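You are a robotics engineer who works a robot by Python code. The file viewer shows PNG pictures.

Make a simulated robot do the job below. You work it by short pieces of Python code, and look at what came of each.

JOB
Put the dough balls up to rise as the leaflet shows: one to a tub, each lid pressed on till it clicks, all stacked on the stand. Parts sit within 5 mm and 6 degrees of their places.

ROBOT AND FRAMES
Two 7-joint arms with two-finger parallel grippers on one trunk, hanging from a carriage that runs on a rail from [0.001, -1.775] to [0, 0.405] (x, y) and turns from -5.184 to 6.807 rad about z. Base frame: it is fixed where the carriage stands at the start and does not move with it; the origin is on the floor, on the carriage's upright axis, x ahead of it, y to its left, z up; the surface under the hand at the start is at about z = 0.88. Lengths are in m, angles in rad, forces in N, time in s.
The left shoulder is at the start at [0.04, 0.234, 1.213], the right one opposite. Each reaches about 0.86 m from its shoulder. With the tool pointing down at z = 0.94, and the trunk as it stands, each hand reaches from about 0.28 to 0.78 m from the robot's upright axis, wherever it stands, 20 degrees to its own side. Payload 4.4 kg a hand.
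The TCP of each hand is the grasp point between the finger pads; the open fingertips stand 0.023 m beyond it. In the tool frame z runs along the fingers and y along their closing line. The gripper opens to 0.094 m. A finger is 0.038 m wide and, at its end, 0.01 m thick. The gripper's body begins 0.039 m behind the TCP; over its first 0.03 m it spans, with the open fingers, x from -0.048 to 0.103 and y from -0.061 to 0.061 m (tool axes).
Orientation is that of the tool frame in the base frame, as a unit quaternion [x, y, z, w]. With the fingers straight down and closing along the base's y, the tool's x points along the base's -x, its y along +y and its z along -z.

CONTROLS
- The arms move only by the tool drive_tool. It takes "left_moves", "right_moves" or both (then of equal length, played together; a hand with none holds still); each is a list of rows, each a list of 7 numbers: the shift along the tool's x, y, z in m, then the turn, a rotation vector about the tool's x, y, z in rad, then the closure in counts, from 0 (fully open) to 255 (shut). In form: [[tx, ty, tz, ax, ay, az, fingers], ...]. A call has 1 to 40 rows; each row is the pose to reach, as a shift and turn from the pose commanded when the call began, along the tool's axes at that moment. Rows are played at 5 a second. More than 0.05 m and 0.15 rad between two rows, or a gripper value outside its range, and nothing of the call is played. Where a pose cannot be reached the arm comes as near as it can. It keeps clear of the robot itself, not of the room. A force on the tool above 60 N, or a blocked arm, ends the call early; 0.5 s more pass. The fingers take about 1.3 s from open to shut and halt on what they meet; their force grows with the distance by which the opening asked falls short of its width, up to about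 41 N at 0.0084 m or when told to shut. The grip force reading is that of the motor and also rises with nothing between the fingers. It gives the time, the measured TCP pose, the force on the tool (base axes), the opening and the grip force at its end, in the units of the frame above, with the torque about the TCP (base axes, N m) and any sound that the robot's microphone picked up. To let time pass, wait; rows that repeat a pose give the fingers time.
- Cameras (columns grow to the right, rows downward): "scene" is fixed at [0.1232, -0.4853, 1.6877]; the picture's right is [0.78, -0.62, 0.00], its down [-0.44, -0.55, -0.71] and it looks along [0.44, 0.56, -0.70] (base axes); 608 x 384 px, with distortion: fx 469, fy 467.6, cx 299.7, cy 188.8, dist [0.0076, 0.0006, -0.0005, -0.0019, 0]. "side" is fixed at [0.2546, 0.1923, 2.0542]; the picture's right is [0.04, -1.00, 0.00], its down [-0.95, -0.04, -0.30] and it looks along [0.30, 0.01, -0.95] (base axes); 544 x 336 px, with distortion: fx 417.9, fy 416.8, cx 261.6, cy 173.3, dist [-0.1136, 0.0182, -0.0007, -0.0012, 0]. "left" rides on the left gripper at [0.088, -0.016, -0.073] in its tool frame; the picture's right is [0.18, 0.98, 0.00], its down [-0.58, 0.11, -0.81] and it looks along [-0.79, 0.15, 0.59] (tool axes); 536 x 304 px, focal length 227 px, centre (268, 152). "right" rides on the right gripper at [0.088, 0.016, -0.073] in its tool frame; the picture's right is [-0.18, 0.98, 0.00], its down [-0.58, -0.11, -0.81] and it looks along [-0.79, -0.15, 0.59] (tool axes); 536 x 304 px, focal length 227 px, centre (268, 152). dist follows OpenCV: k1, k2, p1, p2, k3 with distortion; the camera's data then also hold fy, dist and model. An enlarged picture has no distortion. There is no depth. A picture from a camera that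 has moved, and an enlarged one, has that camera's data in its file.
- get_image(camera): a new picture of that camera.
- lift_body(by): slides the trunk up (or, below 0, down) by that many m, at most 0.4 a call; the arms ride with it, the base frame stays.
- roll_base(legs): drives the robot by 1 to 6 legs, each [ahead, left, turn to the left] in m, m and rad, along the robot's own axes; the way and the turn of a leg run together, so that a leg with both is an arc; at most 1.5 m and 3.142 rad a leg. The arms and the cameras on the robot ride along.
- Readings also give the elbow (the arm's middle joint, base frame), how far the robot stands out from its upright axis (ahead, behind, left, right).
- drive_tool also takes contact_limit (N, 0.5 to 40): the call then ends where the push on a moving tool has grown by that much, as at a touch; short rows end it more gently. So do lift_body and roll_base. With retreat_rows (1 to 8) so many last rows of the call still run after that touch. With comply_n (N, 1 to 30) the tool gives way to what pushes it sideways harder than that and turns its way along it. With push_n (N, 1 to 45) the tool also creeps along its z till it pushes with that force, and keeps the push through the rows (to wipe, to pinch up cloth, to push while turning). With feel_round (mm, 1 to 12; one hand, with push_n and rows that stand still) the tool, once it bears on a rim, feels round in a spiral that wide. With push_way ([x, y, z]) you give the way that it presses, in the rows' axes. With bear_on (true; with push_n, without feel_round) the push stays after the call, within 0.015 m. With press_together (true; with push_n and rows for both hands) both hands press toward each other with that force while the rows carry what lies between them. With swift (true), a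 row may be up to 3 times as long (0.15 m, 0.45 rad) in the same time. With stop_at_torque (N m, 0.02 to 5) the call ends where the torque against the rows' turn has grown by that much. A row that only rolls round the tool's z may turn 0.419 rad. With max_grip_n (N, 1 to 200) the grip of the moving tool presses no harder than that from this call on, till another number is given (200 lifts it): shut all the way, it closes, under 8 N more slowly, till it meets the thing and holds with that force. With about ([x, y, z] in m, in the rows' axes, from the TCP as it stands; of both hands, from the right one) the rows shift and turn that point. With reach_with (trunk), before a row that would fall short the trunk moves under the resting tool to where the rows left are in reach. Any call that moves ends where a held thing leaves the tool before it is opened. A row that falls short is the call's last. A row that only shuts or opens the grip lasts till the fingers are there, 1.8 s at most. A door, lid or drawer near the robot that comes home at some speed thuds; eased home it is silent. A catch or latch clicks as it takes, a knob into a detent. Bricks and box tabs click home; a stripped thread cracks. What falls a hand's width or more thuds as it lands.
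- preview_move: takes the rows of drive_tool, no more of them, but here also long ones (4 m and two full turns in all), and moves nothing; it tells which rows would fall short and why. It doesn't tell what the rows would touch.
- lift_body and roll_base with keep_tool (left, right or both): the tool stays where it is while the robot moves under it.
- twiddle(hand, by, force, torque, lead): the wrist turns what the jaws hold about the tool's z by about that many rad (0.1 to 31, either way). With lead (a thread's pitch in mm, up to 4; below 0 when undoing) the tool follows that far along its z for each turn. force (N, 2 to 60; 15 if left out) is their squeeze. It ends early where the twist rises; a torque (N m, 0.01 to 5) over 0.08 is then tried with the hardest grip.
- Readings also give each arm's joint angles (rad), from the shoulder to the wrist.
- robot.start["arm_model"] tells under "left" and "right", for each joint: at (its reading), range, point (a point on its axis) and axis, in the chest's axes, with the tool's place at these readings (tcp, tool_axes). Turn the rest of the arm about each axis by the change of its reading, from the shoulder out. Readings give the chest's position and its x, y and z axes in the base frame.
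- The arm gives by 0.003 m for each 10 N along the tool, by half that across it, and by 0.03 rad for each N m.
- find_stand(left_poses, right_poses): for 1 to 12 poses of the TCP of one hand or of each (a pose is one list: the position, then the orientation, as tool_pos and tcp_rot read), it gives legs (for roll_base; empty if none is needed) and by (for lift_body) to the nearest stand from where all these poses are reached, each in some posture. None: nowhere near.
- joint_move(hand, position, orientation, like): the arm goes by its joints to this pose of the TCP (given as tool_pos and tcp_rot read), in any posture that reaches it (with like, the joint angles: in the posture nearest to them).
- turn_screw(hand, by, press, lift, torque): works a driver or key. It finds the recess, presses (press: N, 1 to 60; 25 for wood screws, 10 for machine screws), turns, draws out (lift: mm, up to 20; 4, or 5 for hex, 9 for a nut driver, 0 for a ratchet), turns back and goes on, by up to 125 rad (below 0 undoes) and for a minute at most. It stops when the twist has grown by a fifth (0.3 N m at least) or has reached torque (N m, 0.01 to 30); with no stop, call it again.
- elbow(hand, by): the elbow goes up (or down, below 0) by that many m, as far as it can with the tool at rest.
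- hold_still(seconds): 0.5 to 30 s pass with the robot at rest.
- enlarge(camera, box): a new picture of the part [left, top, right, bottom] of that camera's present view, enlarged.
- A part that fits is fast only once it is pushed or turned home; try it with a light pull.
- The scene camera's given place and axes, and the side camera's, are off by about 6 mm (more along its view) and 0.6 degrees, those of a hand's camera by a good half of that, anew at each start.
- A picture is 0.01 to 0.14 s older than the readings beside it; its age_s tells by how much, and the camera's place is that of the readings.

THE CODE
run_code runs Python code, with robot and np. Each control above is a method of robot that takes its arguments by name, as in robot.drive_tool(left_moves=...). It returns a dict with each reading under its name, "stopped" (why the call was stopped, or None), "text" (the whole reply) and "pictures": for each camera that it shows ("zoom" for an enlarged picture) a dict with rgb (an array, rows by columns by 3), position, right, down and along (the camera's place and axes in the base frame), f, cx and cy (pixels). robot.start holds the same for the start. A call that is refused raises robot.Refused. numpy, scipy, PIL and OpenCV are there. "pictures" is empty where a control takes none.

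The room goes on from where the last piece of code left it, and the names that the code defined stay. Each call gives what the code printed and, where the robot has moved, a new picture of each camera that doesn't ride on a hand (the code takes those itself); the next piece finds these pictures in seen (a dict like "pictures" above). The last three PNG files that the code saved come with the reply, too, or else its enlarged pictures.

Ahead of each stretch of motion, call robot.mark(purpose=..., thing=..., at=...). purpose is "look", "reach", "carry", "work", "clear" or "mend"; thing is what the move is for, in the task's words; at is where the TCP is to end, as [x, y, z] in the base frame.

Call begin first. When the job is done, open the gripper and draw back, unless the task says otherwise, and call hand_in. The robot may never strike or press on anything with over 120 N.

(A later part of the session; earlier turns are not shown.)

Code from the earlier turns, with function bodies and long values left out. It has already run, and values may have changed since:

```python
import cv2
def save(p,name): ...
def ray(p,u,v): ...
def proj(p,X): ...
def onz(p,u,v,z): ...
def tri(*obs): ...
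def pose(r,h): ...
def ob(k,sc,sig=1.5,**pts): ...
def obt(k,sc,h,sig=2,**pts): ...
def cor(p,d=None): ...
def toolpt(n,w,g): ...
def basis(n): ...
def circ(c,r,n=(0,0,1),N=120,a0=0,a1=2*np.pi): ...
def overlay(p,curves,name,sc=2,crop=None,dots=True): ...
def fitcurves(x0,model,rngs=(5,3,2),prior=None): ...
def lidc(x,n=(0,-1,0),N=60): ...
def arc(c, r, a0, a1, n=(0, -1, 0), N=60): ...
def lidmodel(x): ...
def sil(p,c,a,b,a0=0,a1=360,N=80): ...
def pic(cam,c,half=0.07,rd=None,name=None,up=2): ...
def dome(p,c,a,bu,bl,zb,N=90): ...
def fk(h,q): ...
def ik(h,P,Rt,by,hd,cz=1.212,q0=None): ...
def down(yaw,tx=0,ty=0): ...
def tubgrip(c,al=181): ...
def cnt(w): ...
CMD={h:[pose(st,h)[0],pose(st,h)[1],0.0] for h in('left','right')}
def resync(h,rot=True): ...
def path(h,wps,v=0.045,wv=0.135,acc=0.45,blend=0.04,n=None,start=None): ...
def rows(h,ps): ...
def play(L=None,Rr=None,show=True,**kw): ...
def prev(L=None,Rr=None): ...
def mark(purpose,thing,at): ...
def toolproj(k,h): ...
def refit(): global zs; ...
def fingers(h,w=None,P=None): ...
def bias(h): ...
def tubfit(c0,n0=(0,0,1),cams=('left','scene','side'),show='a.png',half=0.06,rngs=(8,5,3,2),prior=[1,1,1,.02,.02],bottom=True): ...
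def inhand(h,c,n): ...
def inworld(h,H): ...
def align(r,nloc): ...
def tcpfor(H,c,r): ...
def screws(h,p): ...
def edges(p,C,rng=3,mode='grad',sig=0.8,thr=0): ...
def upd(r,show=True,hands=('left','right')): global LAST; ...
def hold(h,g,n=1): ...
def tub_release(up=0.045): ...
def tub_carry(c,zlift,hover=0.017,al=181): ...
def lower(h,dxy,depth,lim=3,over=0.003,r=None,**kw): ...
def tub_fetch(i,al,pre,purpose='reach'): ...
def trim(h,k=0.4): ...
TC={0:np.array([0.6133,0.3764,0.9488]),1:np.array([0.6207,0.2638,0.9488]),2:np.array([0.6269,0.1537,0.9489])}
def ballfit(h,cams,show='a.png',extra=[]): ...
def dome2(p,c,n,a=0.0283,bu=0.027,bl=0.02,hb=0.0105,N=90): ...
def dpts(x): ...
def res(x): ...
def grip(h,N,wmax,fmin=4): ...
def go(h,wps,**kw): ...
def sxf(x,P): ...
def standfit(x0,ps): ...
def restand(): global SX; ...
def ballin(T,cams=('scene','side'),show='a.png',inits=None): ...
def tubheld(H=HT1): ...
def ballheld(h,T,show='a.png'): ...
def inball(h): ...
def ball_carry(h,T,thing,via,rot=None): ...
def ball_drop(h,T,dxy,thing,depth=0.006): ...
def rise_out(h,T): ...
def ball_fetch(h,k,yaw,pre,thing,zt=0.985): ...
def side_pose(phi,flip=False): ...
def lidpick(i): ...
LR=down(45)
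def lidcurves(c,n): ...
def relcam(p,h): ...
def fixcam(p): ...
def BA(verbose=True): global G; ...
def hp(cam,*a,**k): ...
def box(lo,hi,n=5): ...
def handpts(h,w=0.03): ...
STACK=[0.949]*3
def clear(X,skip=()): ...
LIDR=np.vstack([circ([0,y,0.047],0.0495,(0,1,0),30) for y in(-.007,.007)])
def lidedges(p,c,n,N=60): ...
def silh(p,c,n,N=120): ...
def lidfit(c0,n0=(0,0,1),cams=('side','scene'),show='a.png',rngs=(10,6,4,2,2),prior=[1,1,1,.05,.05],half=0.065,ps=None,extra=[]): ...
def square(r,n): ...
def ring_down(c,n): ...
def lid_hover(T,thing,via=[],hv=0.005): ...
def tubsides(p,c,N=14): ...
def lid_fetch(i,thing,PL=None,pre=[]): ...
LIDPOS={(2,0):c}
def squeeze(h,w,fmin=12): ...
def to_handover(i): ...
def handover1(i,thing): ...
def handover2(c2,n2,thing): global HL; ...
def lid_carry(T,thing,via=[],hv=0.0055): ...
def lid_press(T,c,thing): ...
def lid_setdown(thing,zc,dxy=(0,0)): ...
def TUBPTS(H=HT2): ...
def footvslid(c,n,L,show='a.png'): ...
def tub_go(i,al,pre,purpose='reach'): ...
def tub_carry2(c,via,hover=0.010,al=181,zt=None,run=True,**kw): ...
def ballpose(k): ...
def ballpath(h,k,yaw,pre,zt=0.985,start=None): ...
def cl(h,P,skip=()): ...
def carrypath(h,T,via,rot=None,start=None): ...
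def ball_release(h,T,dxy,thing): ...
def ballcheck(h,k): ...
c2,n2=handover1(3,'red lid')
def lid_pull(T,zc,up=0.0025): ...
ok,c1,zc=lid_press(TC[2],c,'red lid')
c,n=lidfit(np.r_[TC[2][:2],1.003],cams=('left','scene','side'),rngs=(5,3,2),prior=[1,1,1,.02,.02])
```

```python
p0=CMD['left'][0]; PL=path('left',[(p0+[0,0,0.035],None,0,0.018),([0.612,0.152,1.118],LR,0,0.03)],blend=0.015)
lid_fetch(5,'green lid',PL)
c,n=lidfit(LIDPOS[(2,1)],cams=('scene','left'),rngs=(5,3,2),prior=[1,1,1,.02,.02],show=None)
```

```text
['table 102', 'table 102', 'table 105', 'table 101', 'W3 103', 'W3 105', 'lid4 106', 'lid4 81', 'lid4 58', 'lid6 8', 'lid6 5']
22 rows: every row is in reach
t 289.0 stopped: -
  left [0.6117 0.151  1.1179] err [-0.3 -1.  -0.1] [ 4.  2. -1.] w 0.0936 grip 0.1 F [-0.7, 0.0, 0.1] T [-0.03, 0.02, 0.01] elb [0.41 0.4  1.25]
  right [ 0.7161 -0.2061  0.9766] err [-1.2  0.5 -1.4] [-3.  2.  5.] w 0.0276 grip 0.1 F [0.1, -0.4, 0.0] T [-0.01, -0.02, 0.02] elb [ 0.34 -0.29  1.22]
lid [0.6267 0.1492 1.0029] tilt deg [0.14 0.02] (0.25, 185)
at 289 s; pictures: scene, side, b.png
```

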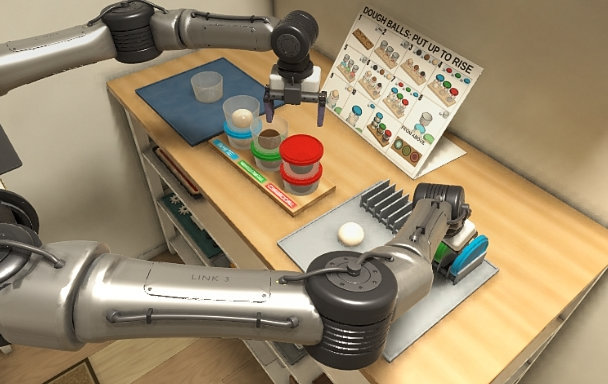

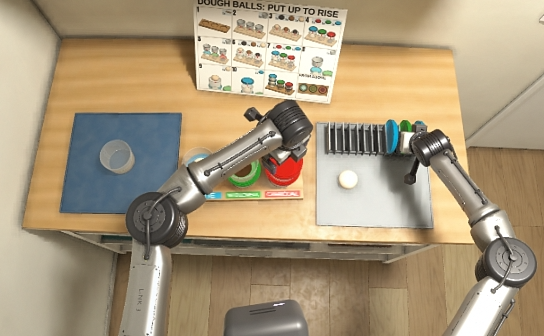

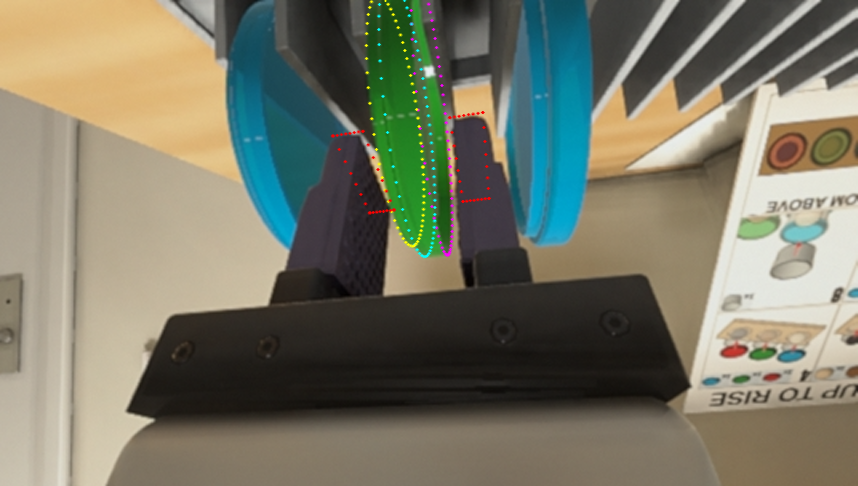

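```python
PRx=to_handover(5)
print([round(float(np.min(np.linalg.norm((p+r.apply(LIDR))[:,None]-(CMD['left'][0]+CMD['left'][1].apply(handpts('left',0.094)))[None],axis=2))),3) for p,r,g in PRx])
c2,n2=handover1(5,'green lid')
```

```text
[0.324, 0.32, 0.315, 0.311, 0.304, 0.296, 0.287, 0.269, 0.243, 0.217, 0.191, 0.166, 0.143, 0.122, 0.103, 0.087, 0.073, 0.063, 0.053, 0.047, 0.045]
grip 290.6 0.0128 24.7 0 [1.2, 2.5, -0.1]
['table 2', 'lid6 26', 'lid6 22', 'lid6 27', 'lid4 40', 'lid4 58']
23 rows: every row is in reach
t 295.6 stopped: -
  left [0.5611 0.069  1.0894] err [-1.  -1.1  0. ] [-0.  2.  0.] w 0.0936 grip 0.1 F [0.5, -0.1, -0.1] T [-0.01, -0.02, -0.02] elb [0.4  0.36 1.23]
  right [0.5197 0.0459 1.0512] err [ 0.4 -0.6 -0.6] [-2.  3.  3.] w 0.0128 grip 24.7 F [0.1, 0.5, -0.9] T [0.0, -0.01, 0.03] elb [ 0.32 -0.32  1.21]
lid [0.5588 0.0696 1.0435] tilt deg [1.36 0.29] (0.25, 250)
  right (array([-0.0002,  0.0078,  0.0447]), array([ 0.0073, -0.9998,  0.0184]))
  left (array([ 0.0001, -0.0018,  0.0468]), array([-0.0203, -0.0014, -0.9998]))
lid [0.5587 0.0695 1.0435] tilt deg [1.33 0.32] (0.17, 89)
  left cam only (array([-0.    , -0.0018,  0.0468]), array([-0.0203, -0.0022, -0.9998]))
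at 296 s; pictures: scene, side, a.png
```

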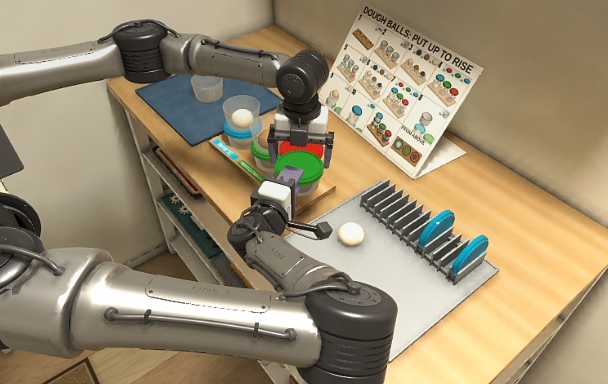

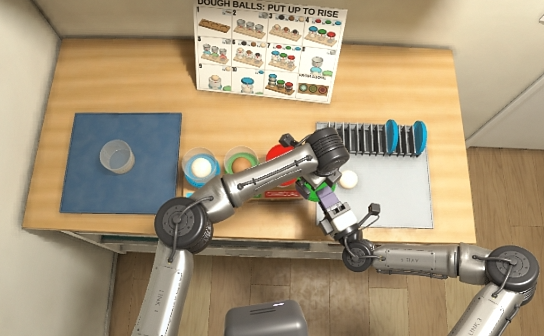

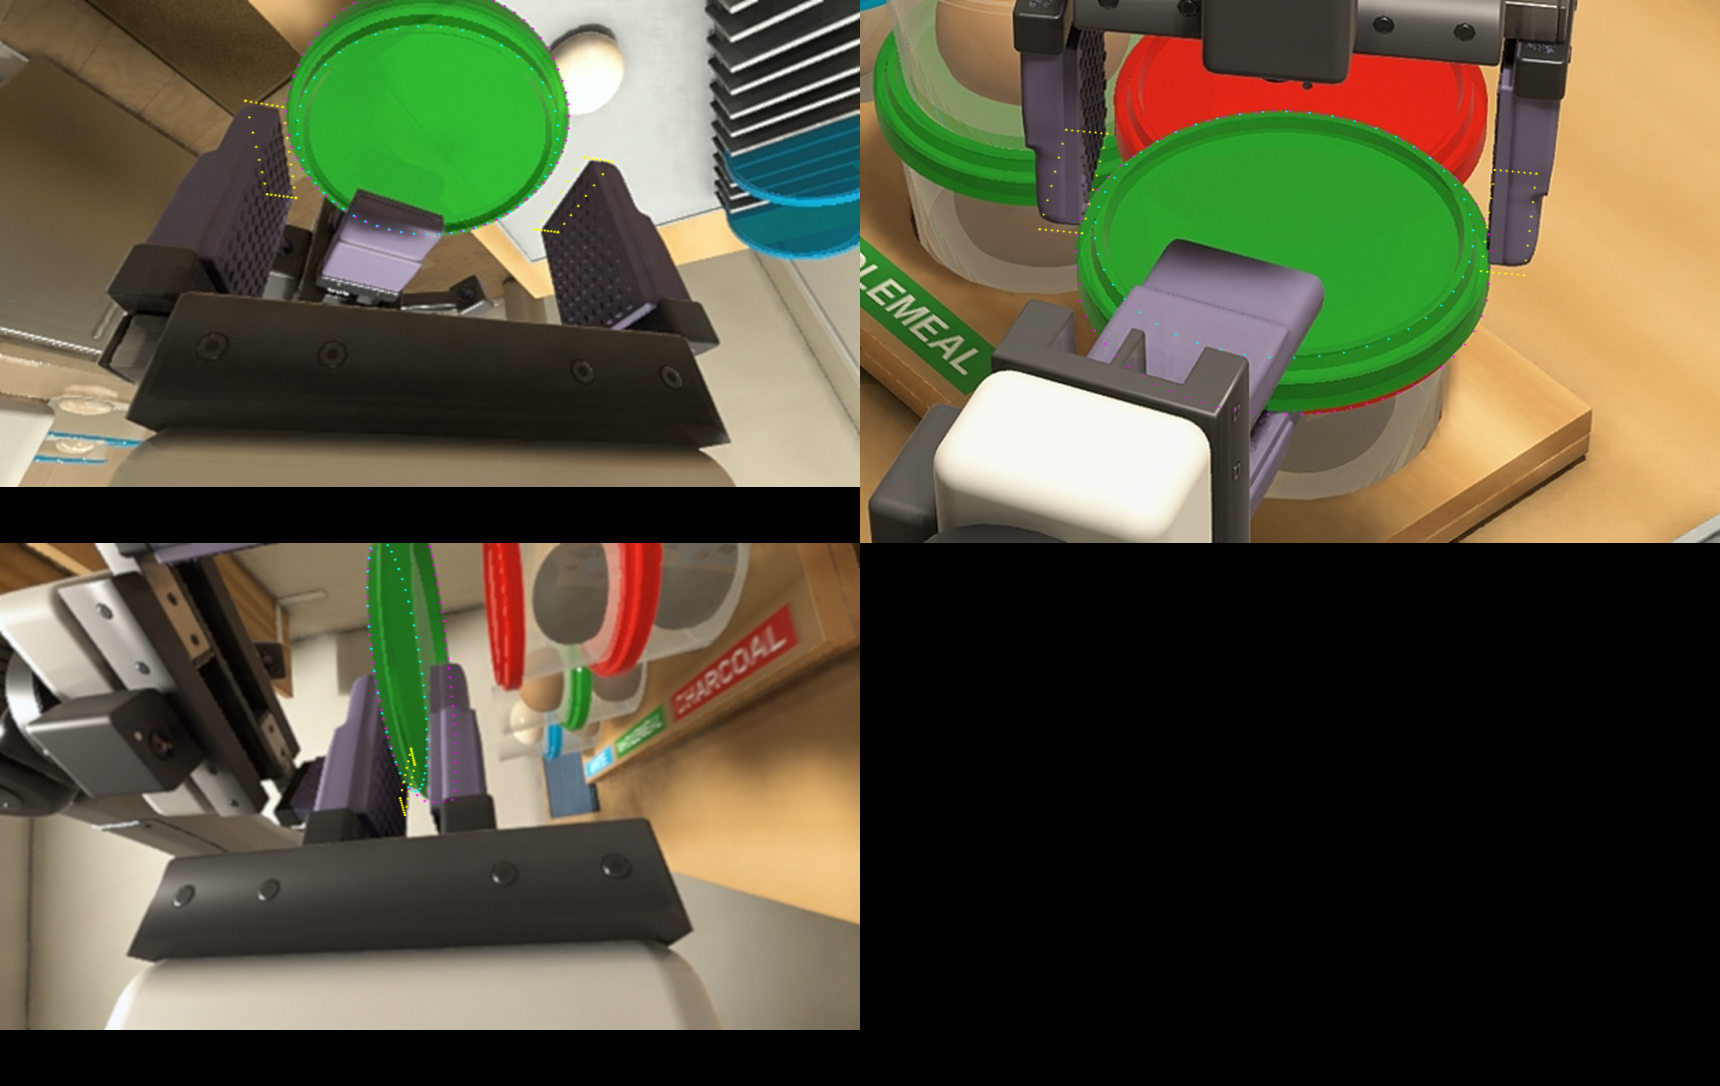

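```python
handover2(c2,n2,'green lid'); trim('left')
c,n=lid_carry(TC[1],'green lid')
```

```text
t 297.0 stopped: -
  left [0.5606 0.0697 1.0744] err [ 0.4 -1.4  0.5] [-2.  1.  3.] w 0.0936 grip 0.0 F [-0.6, -0.3, 2.0] T [0.0, -0.05, 0.01] elb [0.4  0.36 1.23]
lid [0.5591 0.07   1.0421] tilt deg [1.34 0.35] (0.21, 107)
  before grip (array([-0.0001, -0.0006,  0.0325]), array([-0.0198, -0.0001, -0.9998]))
grip 298.0 0.087 32.2 0 [-0.6, 0.1, 2.2]
lid [0.5586 0.0697 1.0415] tilt deg [2.12 1.79] (0.42, 181)
  held (array([-0.0004,  0.0002,  0.0327]), array([ 0.006 , -0.0101, -0.9999])) 0.087 0.0281
['stack2 21', 'stack2 21', 'stack2 20', 'stack2 19', 'stack2 19', 'stack2 18', 'stack2 18', 'stack2 18', 'stack1 14', 'stack1 6', 'stack1 4']
t 302.1 stopped: -
  left [0.6219 0.2646 1.0475] err [ 1.1  0.7 -0.4] [-9.  1.  0.] w 0.087 grip 32.7 F [-0.2, 0.7, 0.1] T [0.01, 0.02, -0.02] elb [0.39 0.5  1.21]
  right [0.4761 0.0208 1.0507] err [ 0.1 -0.7 -1.1] [-5.  6.  5.] w 0.0281 grip 0.0 F [-0.2, -0.4, 0.3] T [0.03, -0.01, 0.02] elb [ 0.29 -0.34  1.21]
lid [0.6208 0.2643 1.0146] tilt deg [0.46 0.87] (0.32, 278)
(array([-0.0006,  0.0003,  0.0331]), array([ 0.0104, -0.0008, -0.9999])) lid-tub mm [0.2 0.8 4.9]
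at 302 s; pictures: scene, side, a.png
```

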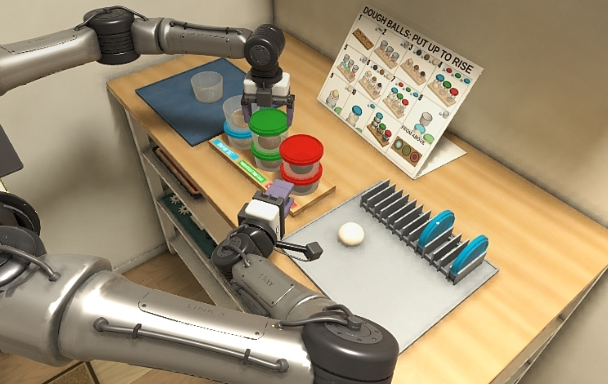

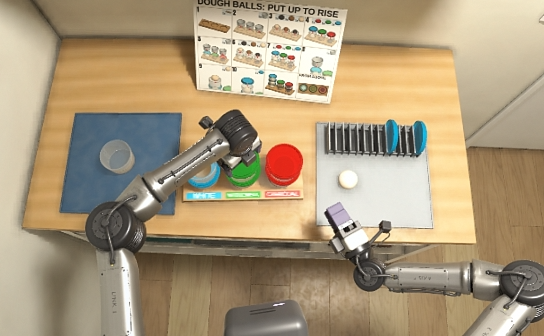

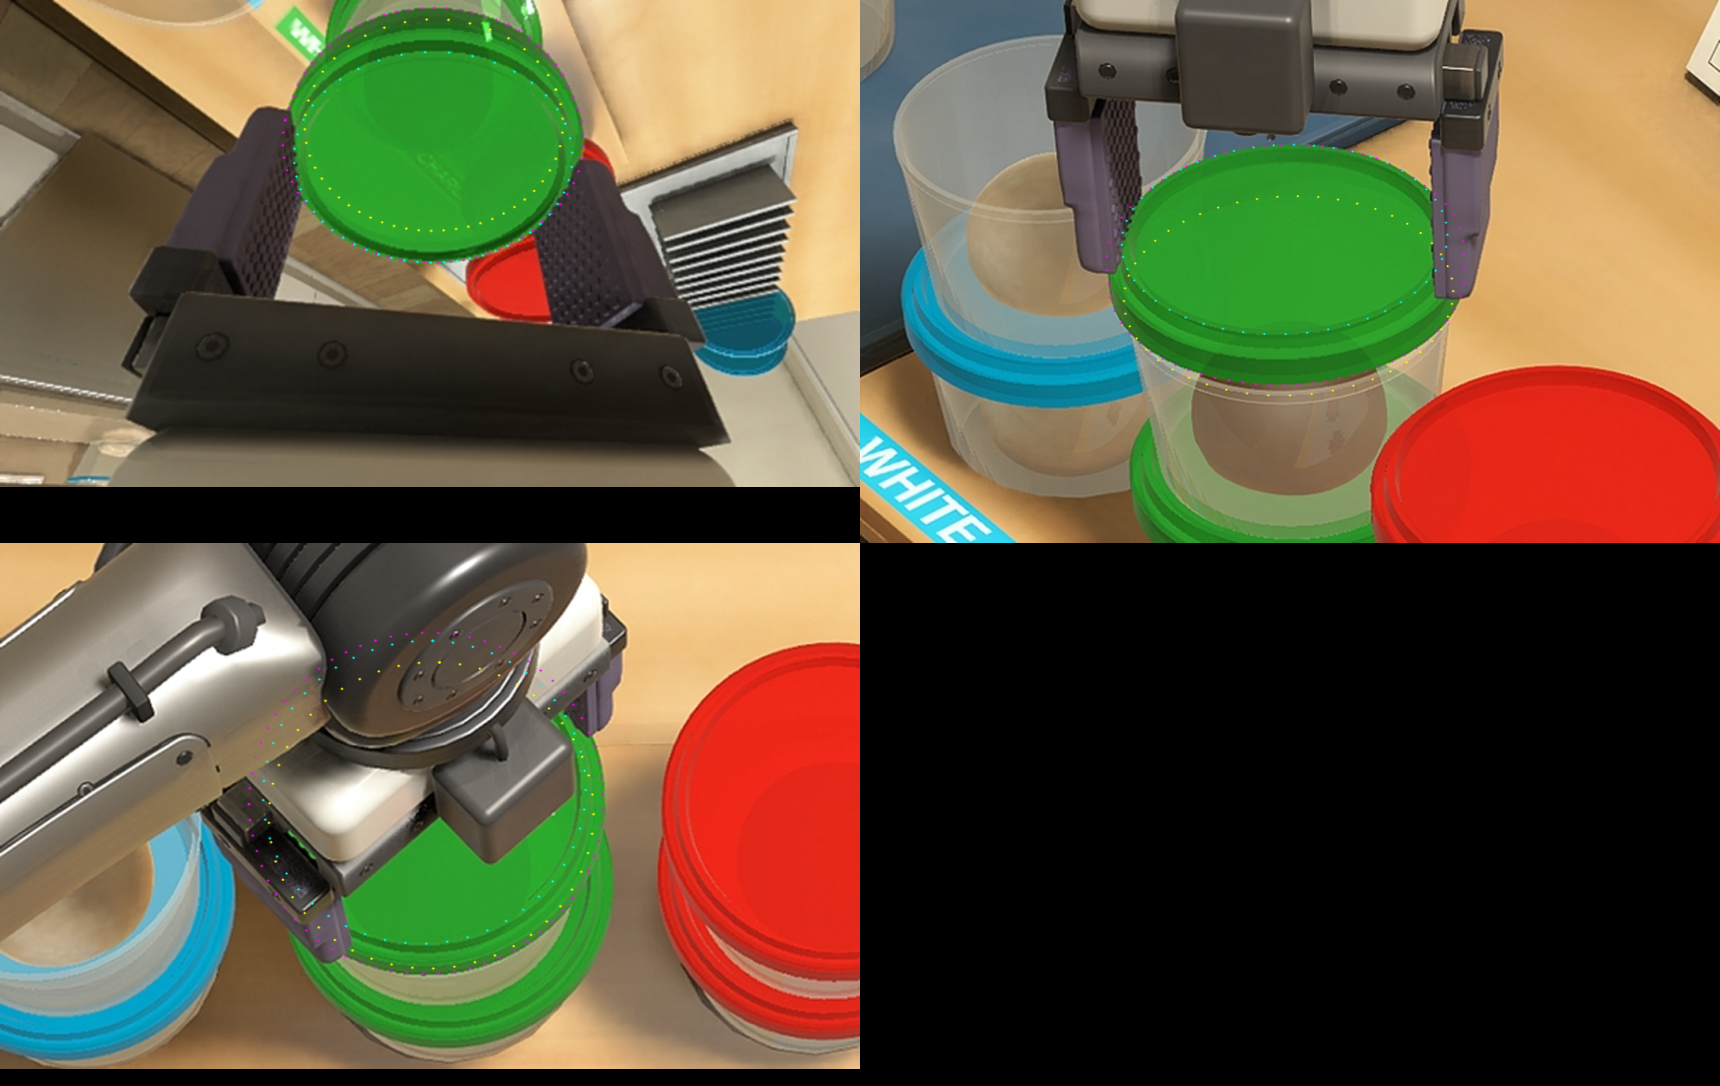

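```python
ok,c1,zc=lid_press(TC[1],c,'green lid'); print(ok,c1,zc)
if ok:
    lid_pull(TC[1],zc); c1,n1=lidfit(c1+[0,0,.002],cams=('left','scene','side'),rngs=(5,3,2),prior=[1,1,1,.02,.02],show=None)
```

```text
t 304.0 stopped: - heard: snap
  left [0.6209 0.2632 1.035 ] err [ 0.2 -0.5  5.6] [ 3. -1.  0.] w 0.087 grip 32.3 F [-1.9, 0.3, 11.1] T [0.17, 0.11, -0.03] elb [0.39 0.5  1.21]
lid [0.6214 0.2626 1.0025] tilt deg [0.55 0.41] (0.35, 277)
  went down 0.0127 lid-tub mm [ 0.8 -0.9 -7.2]
True [0.6214 0.2626 1.0025] 1.035
t 304.8 stopped: -
  left [0.621  0.2621 1.0383] err [ 0.3 -1.6  0.8] [-3.  1.  0.] w 0.087 grip 32.5 F [0.5, -0.1, 1.1] T [-0.01, -0.04, -0.01] elb [0.39 0.49 1.21]
lid [0.6204 0.2616 1.0045] tilt deg [0.52 0.75] (0.26, 282)
at 305 s; pictures: scene, side, a.png
```

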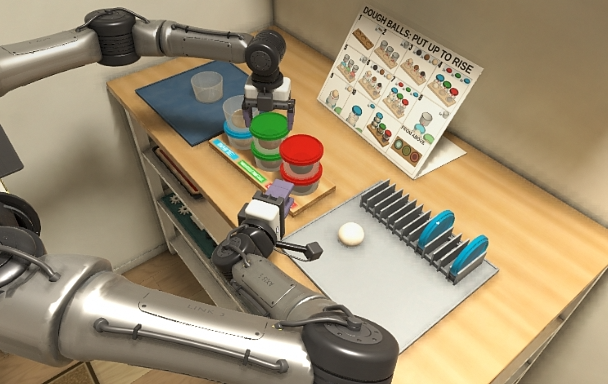

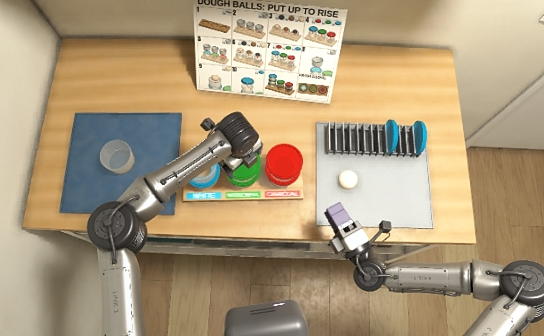

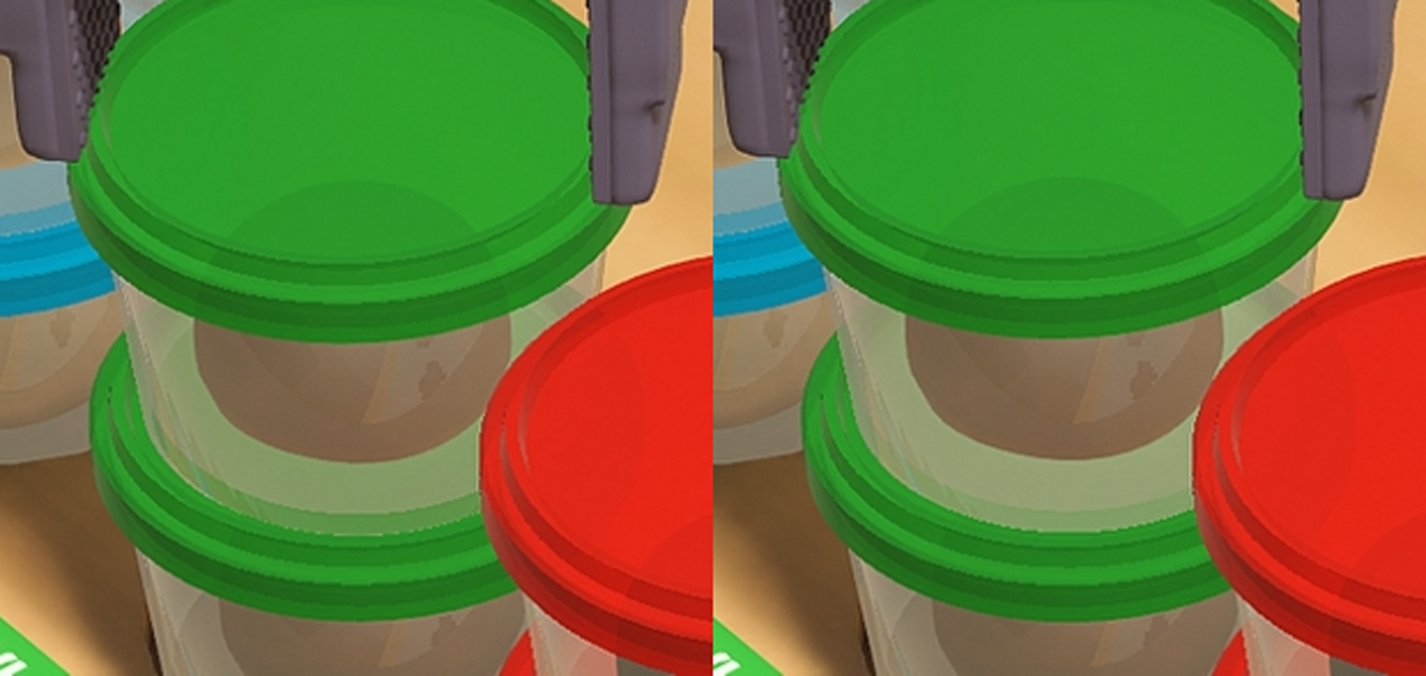

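```python
lid_setdown('green lid',zc+0.0007,(0,0.0002)); STACK[1]=1.018
c,n=lidfit(np.r_[TC[1][:2],1.003],cams=('left','scene','side'),rngs=(5,3,2),prior=[1,1,1,.02,.02]); LIDPOS[(1,1)]=c; print(inhand('left',c,n))
```

```text
down [0.6204 0.2655 1.0363] [-0.4, -0.4, 0.8]
open 0.0938
lid [0.62   0.2624 1.0031] tilt deg [0.2  0.03] (0.5, 304)
(array([-0.0008,  0.0006,  0.0327]), array([ 0.0013,  0.004 , -1.    ]))
at 306 s; pictures: scene, side, a.png
```

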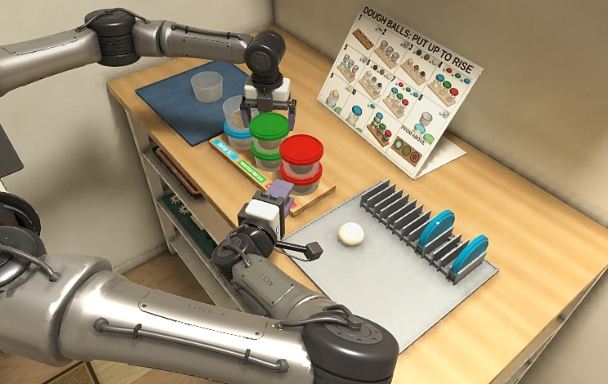

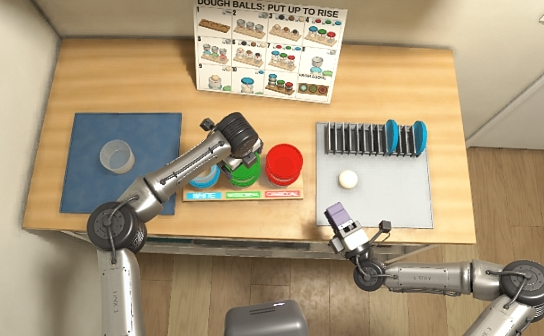

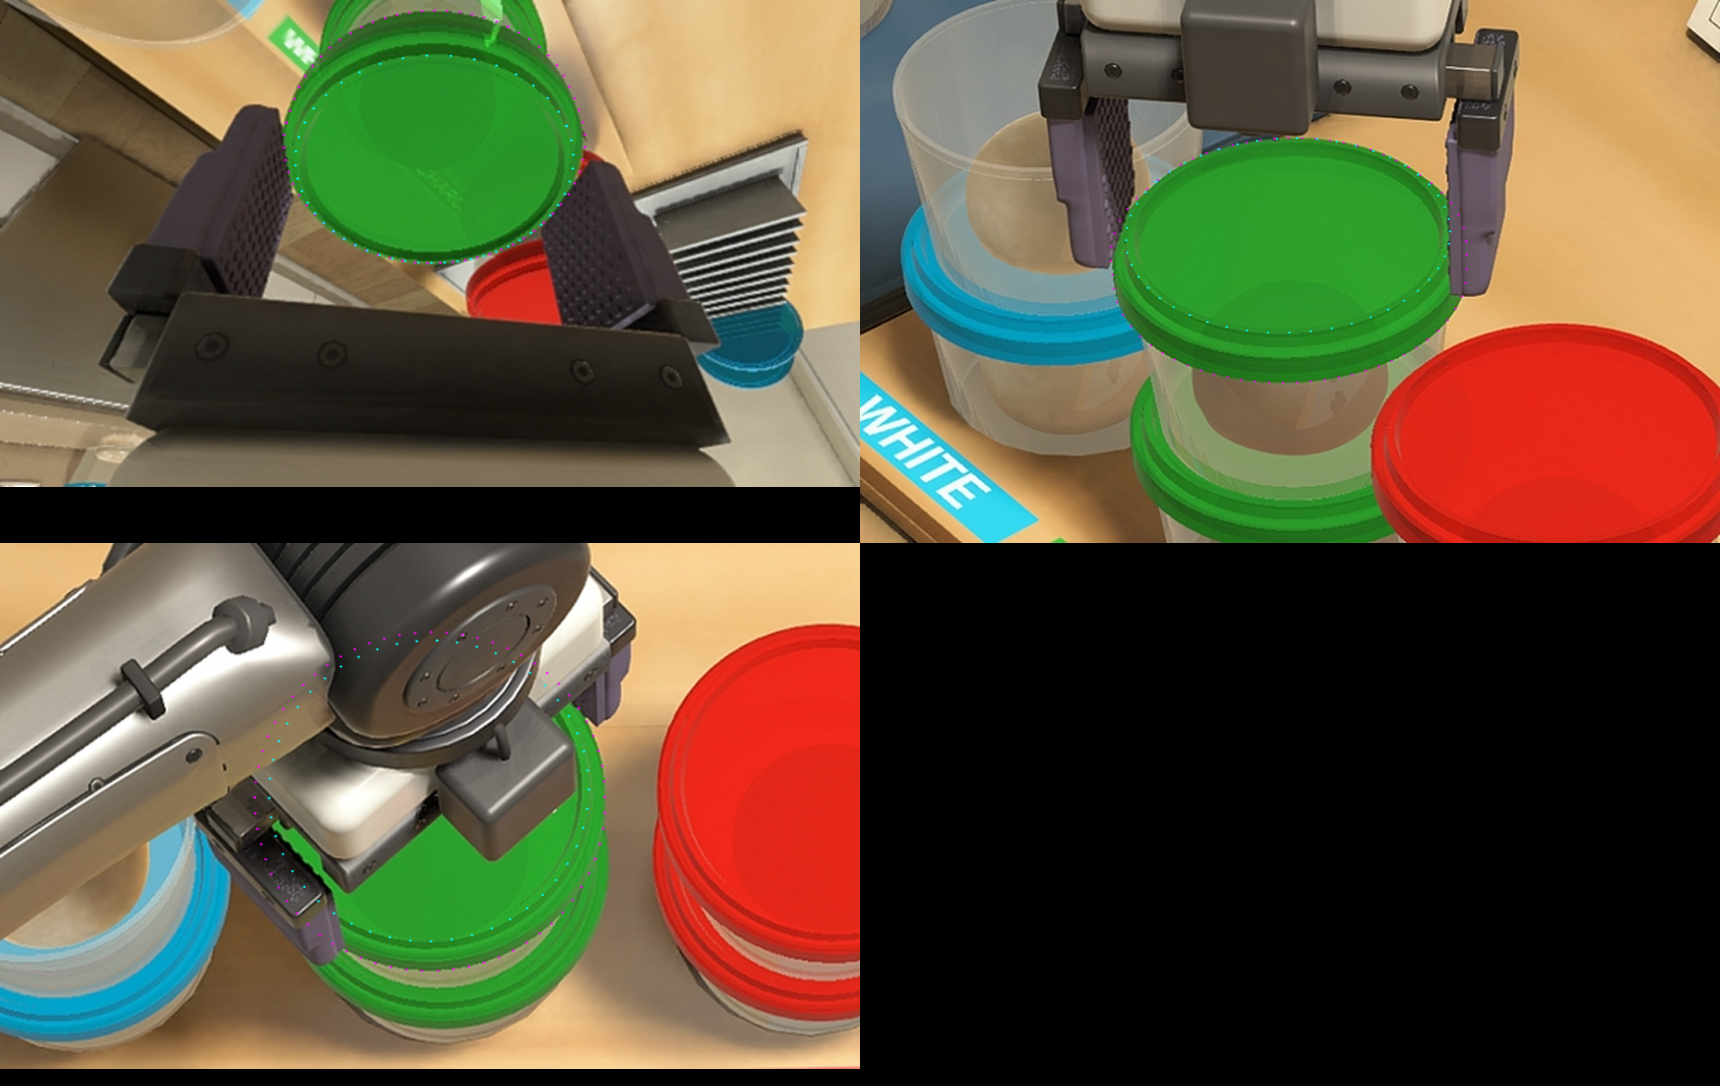

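```python
p0=CMD['left'][0]; PL=path('left',[(p0+[0,0,0.04],None,0,0.018),([0.595,0.18,1.118],LR,0,0.03)],blend=0.015)
lid_fetch(4,'blue lid',PL)
c,n=lidfit(LIDPOS[(1,1)],cams=('scene','left'),rngs=(5,3,2),prior=[1,1,1,.02,.02],show=None)
c_,n_=tubfit(TC[0],cams=('scene','side'),rngs=(4,3,2,2),prior=[1,1,1,.01,.01],bottom=False)
```

```text
['table 102', 'table 102', 'table 105', 'table 101', 'W3 99', 'W3 97', 'W3 98', 'W3 107', 'lid6 78', 'lid6 48', 'rack 25']
22 rows: every row is in reach
t 311.2 stopped: -
  left [0.5954 0.1803 1.1184] err [0.4 0.3 0.4] [-2. -1.  0.] w 0.0939 grip 0.2 F [0.0, 0.4, 1.0] T [-0.01, 0.04, 0.02] elb [0.4  0.44 1.25]
  right [ 0.7169 -0.1653  0.9789] err [-0.4 -0.7  0.9] [-1.  4.  2.] w 0.0281 grip 0.0 F [-0.1, -0.1, -0.3] T [0.02, -0.03, 0.01] elb [ 0.35 -0.28  1.22]
lid [0.6214 0.2639 1.0016] tilt deg [-0.02  0.03] (0.05, 121)
tub rim [0.6133 0.3746 1.0094] tilt deg [0.04 0.15] foot [0.6132 0.3744 0.9519] (0.01, 139)
at 311 s; pictures: scene, side, b.png, a.png
```

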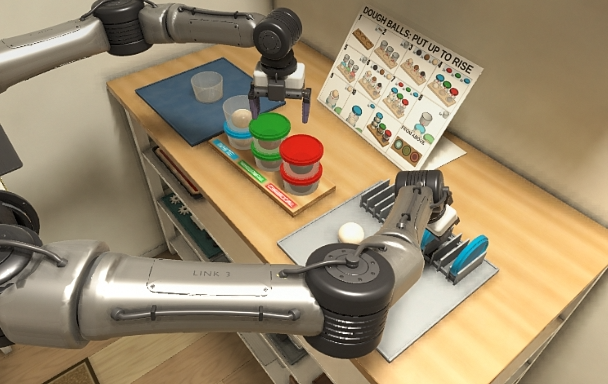

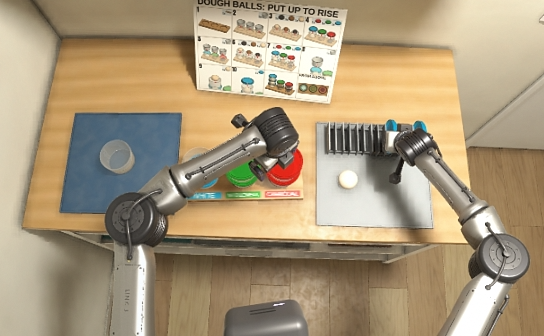

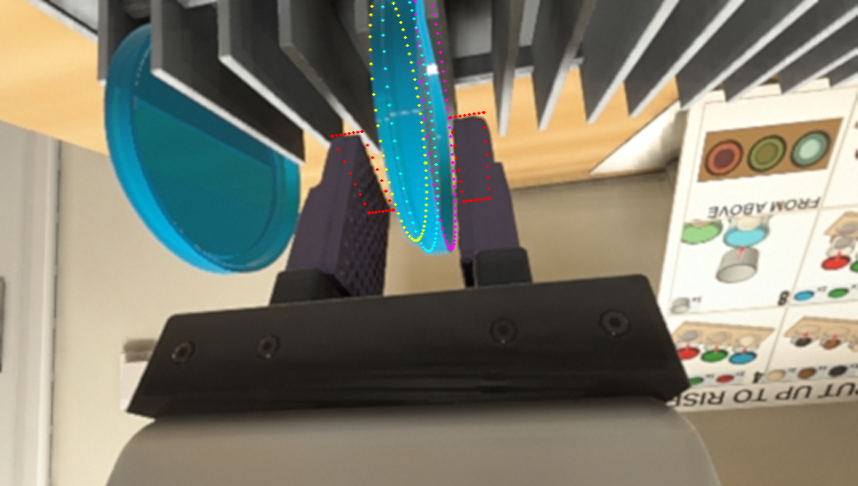

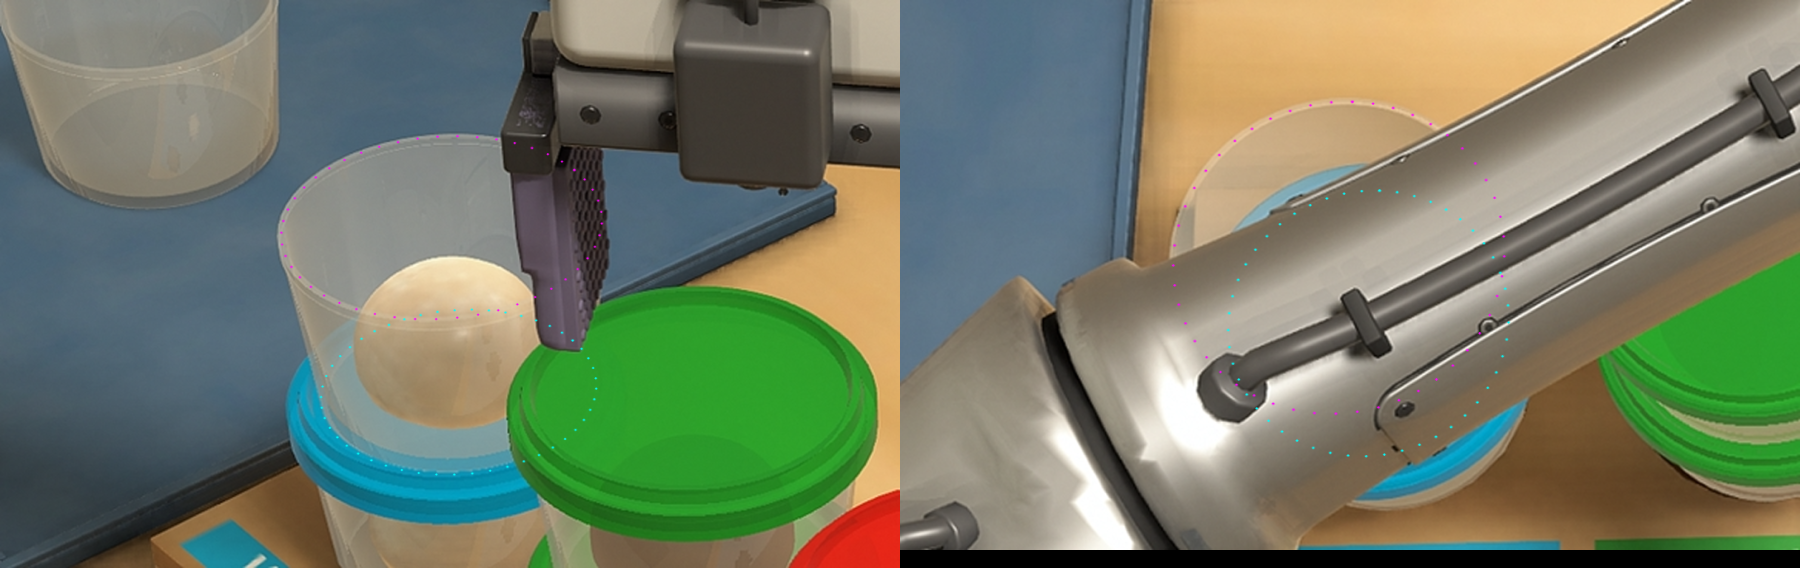

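```python
c2,n2=handover1(4,'blue lid')
```

```text
grip 312.5 0.013 24.3 0 [-1.3, 1.4, 0.0]
['table 3', 'table 29', 'table 60', 'lid6 64', 'table 88', 'W3 78']
24 rows: every row is in reach
t 317.8 stopped: -
  left [0.5607 0.07   1.0907] err [-1.4 -0.1  1.3] [-7.  2.  1.] w 0.0939 grip 0.2 F [-0.4, -0.5, -0.4] T [0.01, 0.03, 0.01] elb [0.4  0.35 1.23]
  right [0.5175 0.0472 1.051 ] err [-1.8  0.7 -0.8] [4. 6. 1.] w 0.013 grip 24.0 F [-0.2, 0.2, 0.0] T [0.01, -0.02, -0.05] elb [ 0.32 -0.32  1.21]
lid [0.5586 0.07   1.0425] tilt deg [1.87 0.62] (0.54, 250)
  right (array([0.0004, 0.0083, 0.0466]), array([ 0.0006, -0.9996,  0.0297]))
  left (array([ 0.0008, -0.0011,  0.0479]), array([-0.0127,  0.0058, -0.9999]))
lid [0.5576 0.0704 1.0427] tilt deg [1.88 0.62] (0.2, 88)
  left cam only (array([ 0.0004, -0.002 ,  0.0478]), array([-0.0126,  0.0058, -0.9999]))
at 318 s; pictures: scene, side, a.png
```

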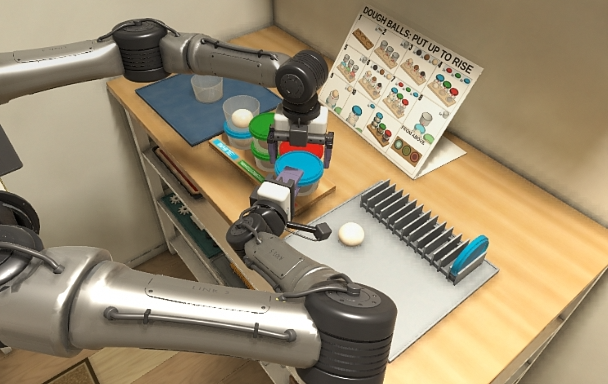

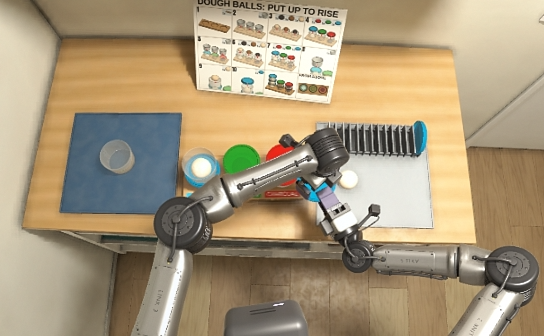

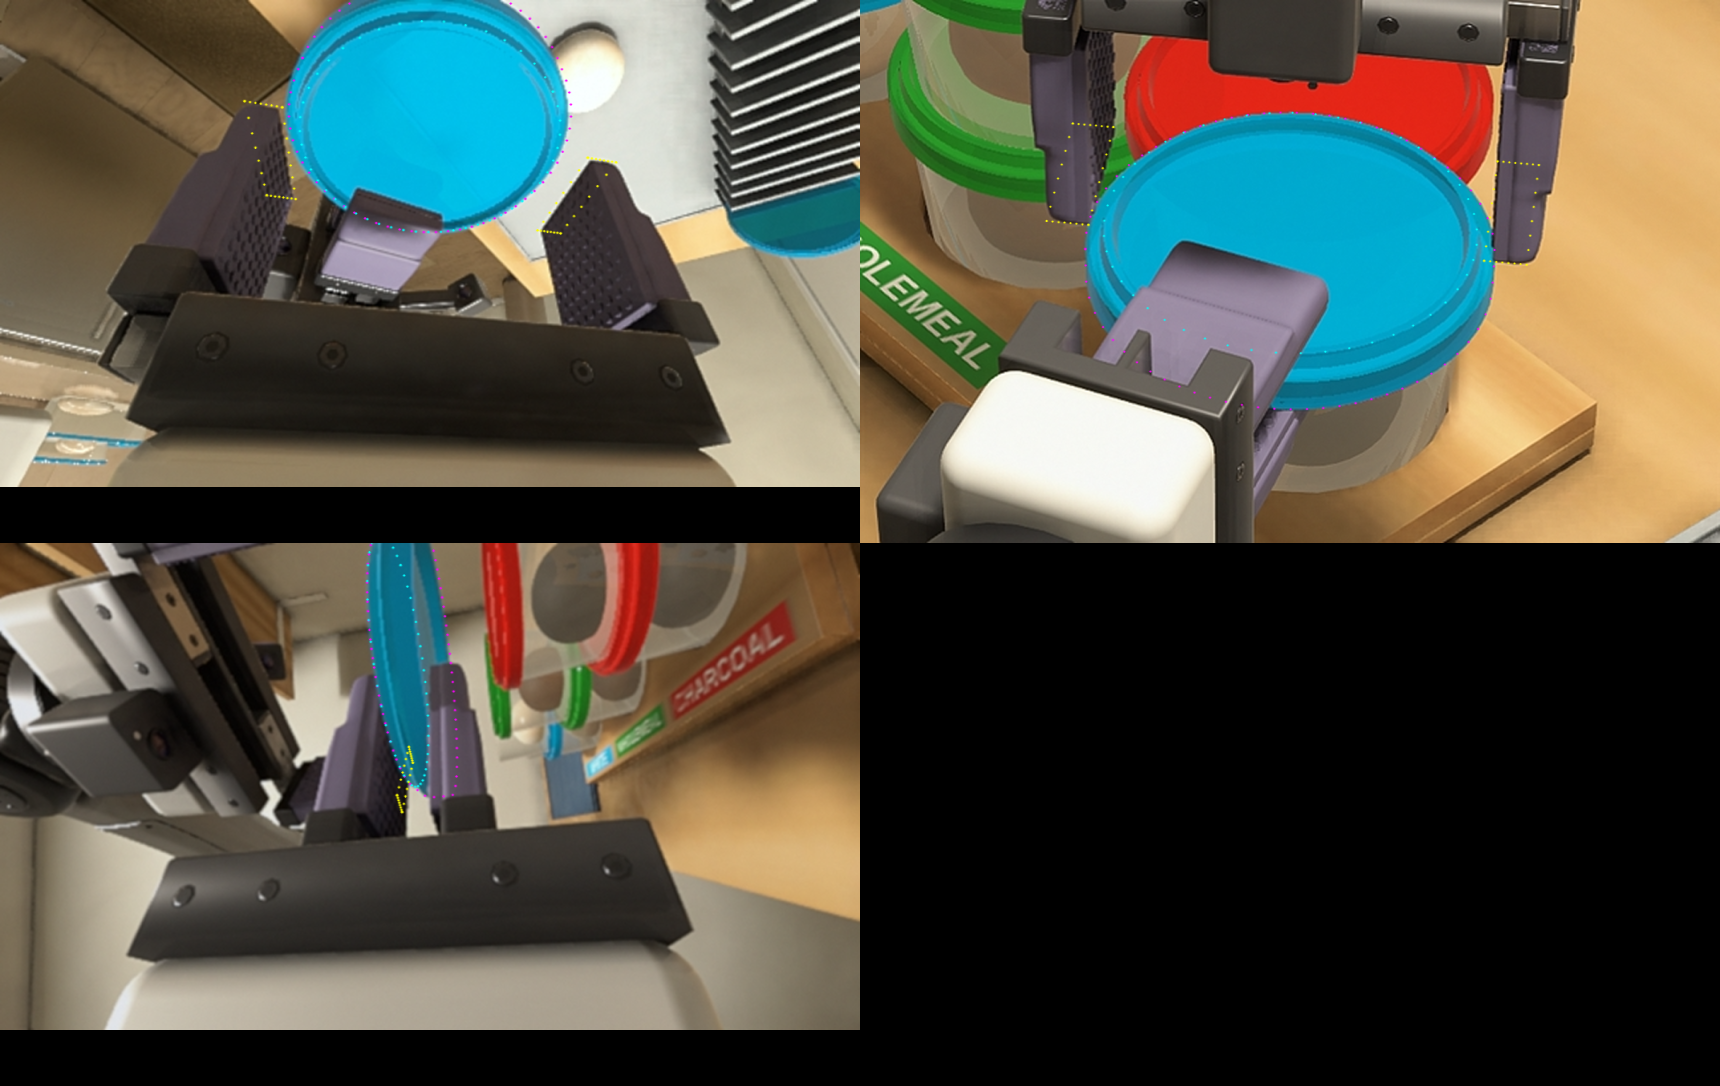

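```python
handover2(c2,n2,'blue lid'); trim('left')
c,n=lid_carry(TC[0],'blue lid')
```

```text
t 319.1 stopped: -
  left [0.5602 0.0695 1.0744] err [-0.1 -2.   1.6] [-7.  2.  1.] w 0.0939 grip 0.0 F [-1.1, -0.8, 2.7] T [0.01, 0.04, -0.01] elb [0.4  0.36 1.22]
lid [0.5582 0.0692 1.0421] tilt deg [1.89 0.65] (0.26, 108)
  before grip (array([-0.0006, -0.0005,  0.0323]), array([-0.0117,  0.0044, -0.9999]))
grip 320.0 0.087 32.4 0 [0.2, -0.2, 2.6]
lid [0.5576 0.0694 1.0408] tilt deg [1.35 1.59] (0.49, 174)
  held (array([-0.0009,  0.0003,  0.0329]), array([-0.0052, -0.0168, -0.9998])) 0.087 0.0279
['stack2 20', 'stack2 20', 'stack2 19', 'stack2 19', 'stack2 19', 'stack1 18', 'stack1 18', 'stack1 17', 'stack1 17', 'stack1 17', 'stack1 16', 'stack0 14', 'stack0 6', 'stack0 3']
t 324.5 stopped: -
  left [0.6138 0.3734 1.0466] err [-0.4 -1.8 -1.5] [-5. -1. -1.] w 0.087 grip 32.5 F [0.3, 1.0, -0.2] T [0.03, 0.01, -0.03] elb [0.36 0.58 1.21]
  right [0.4749 0.0211 1.0516] err [-1.1 -0.4 -0.2] [-7.  2.  0.] w 0.0279 grip 0.0 F [-0.6, 0.3, 0.0] T [-0.02, 0.0, -0.01] elb [ 0.29 -0.34  1.21]
lid [0.6137 0.3732 1.0149] tilt deg [0.94 0.03] (0.26, 290)
(array([-0.0004,  0.0005,  0.0319]), array([ 0.0027, -0.0004, -1.    ])) lid-tub mm [ 0.4 -1.4  5.2]
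at 325 s; pictures: scene, side, a.png
```

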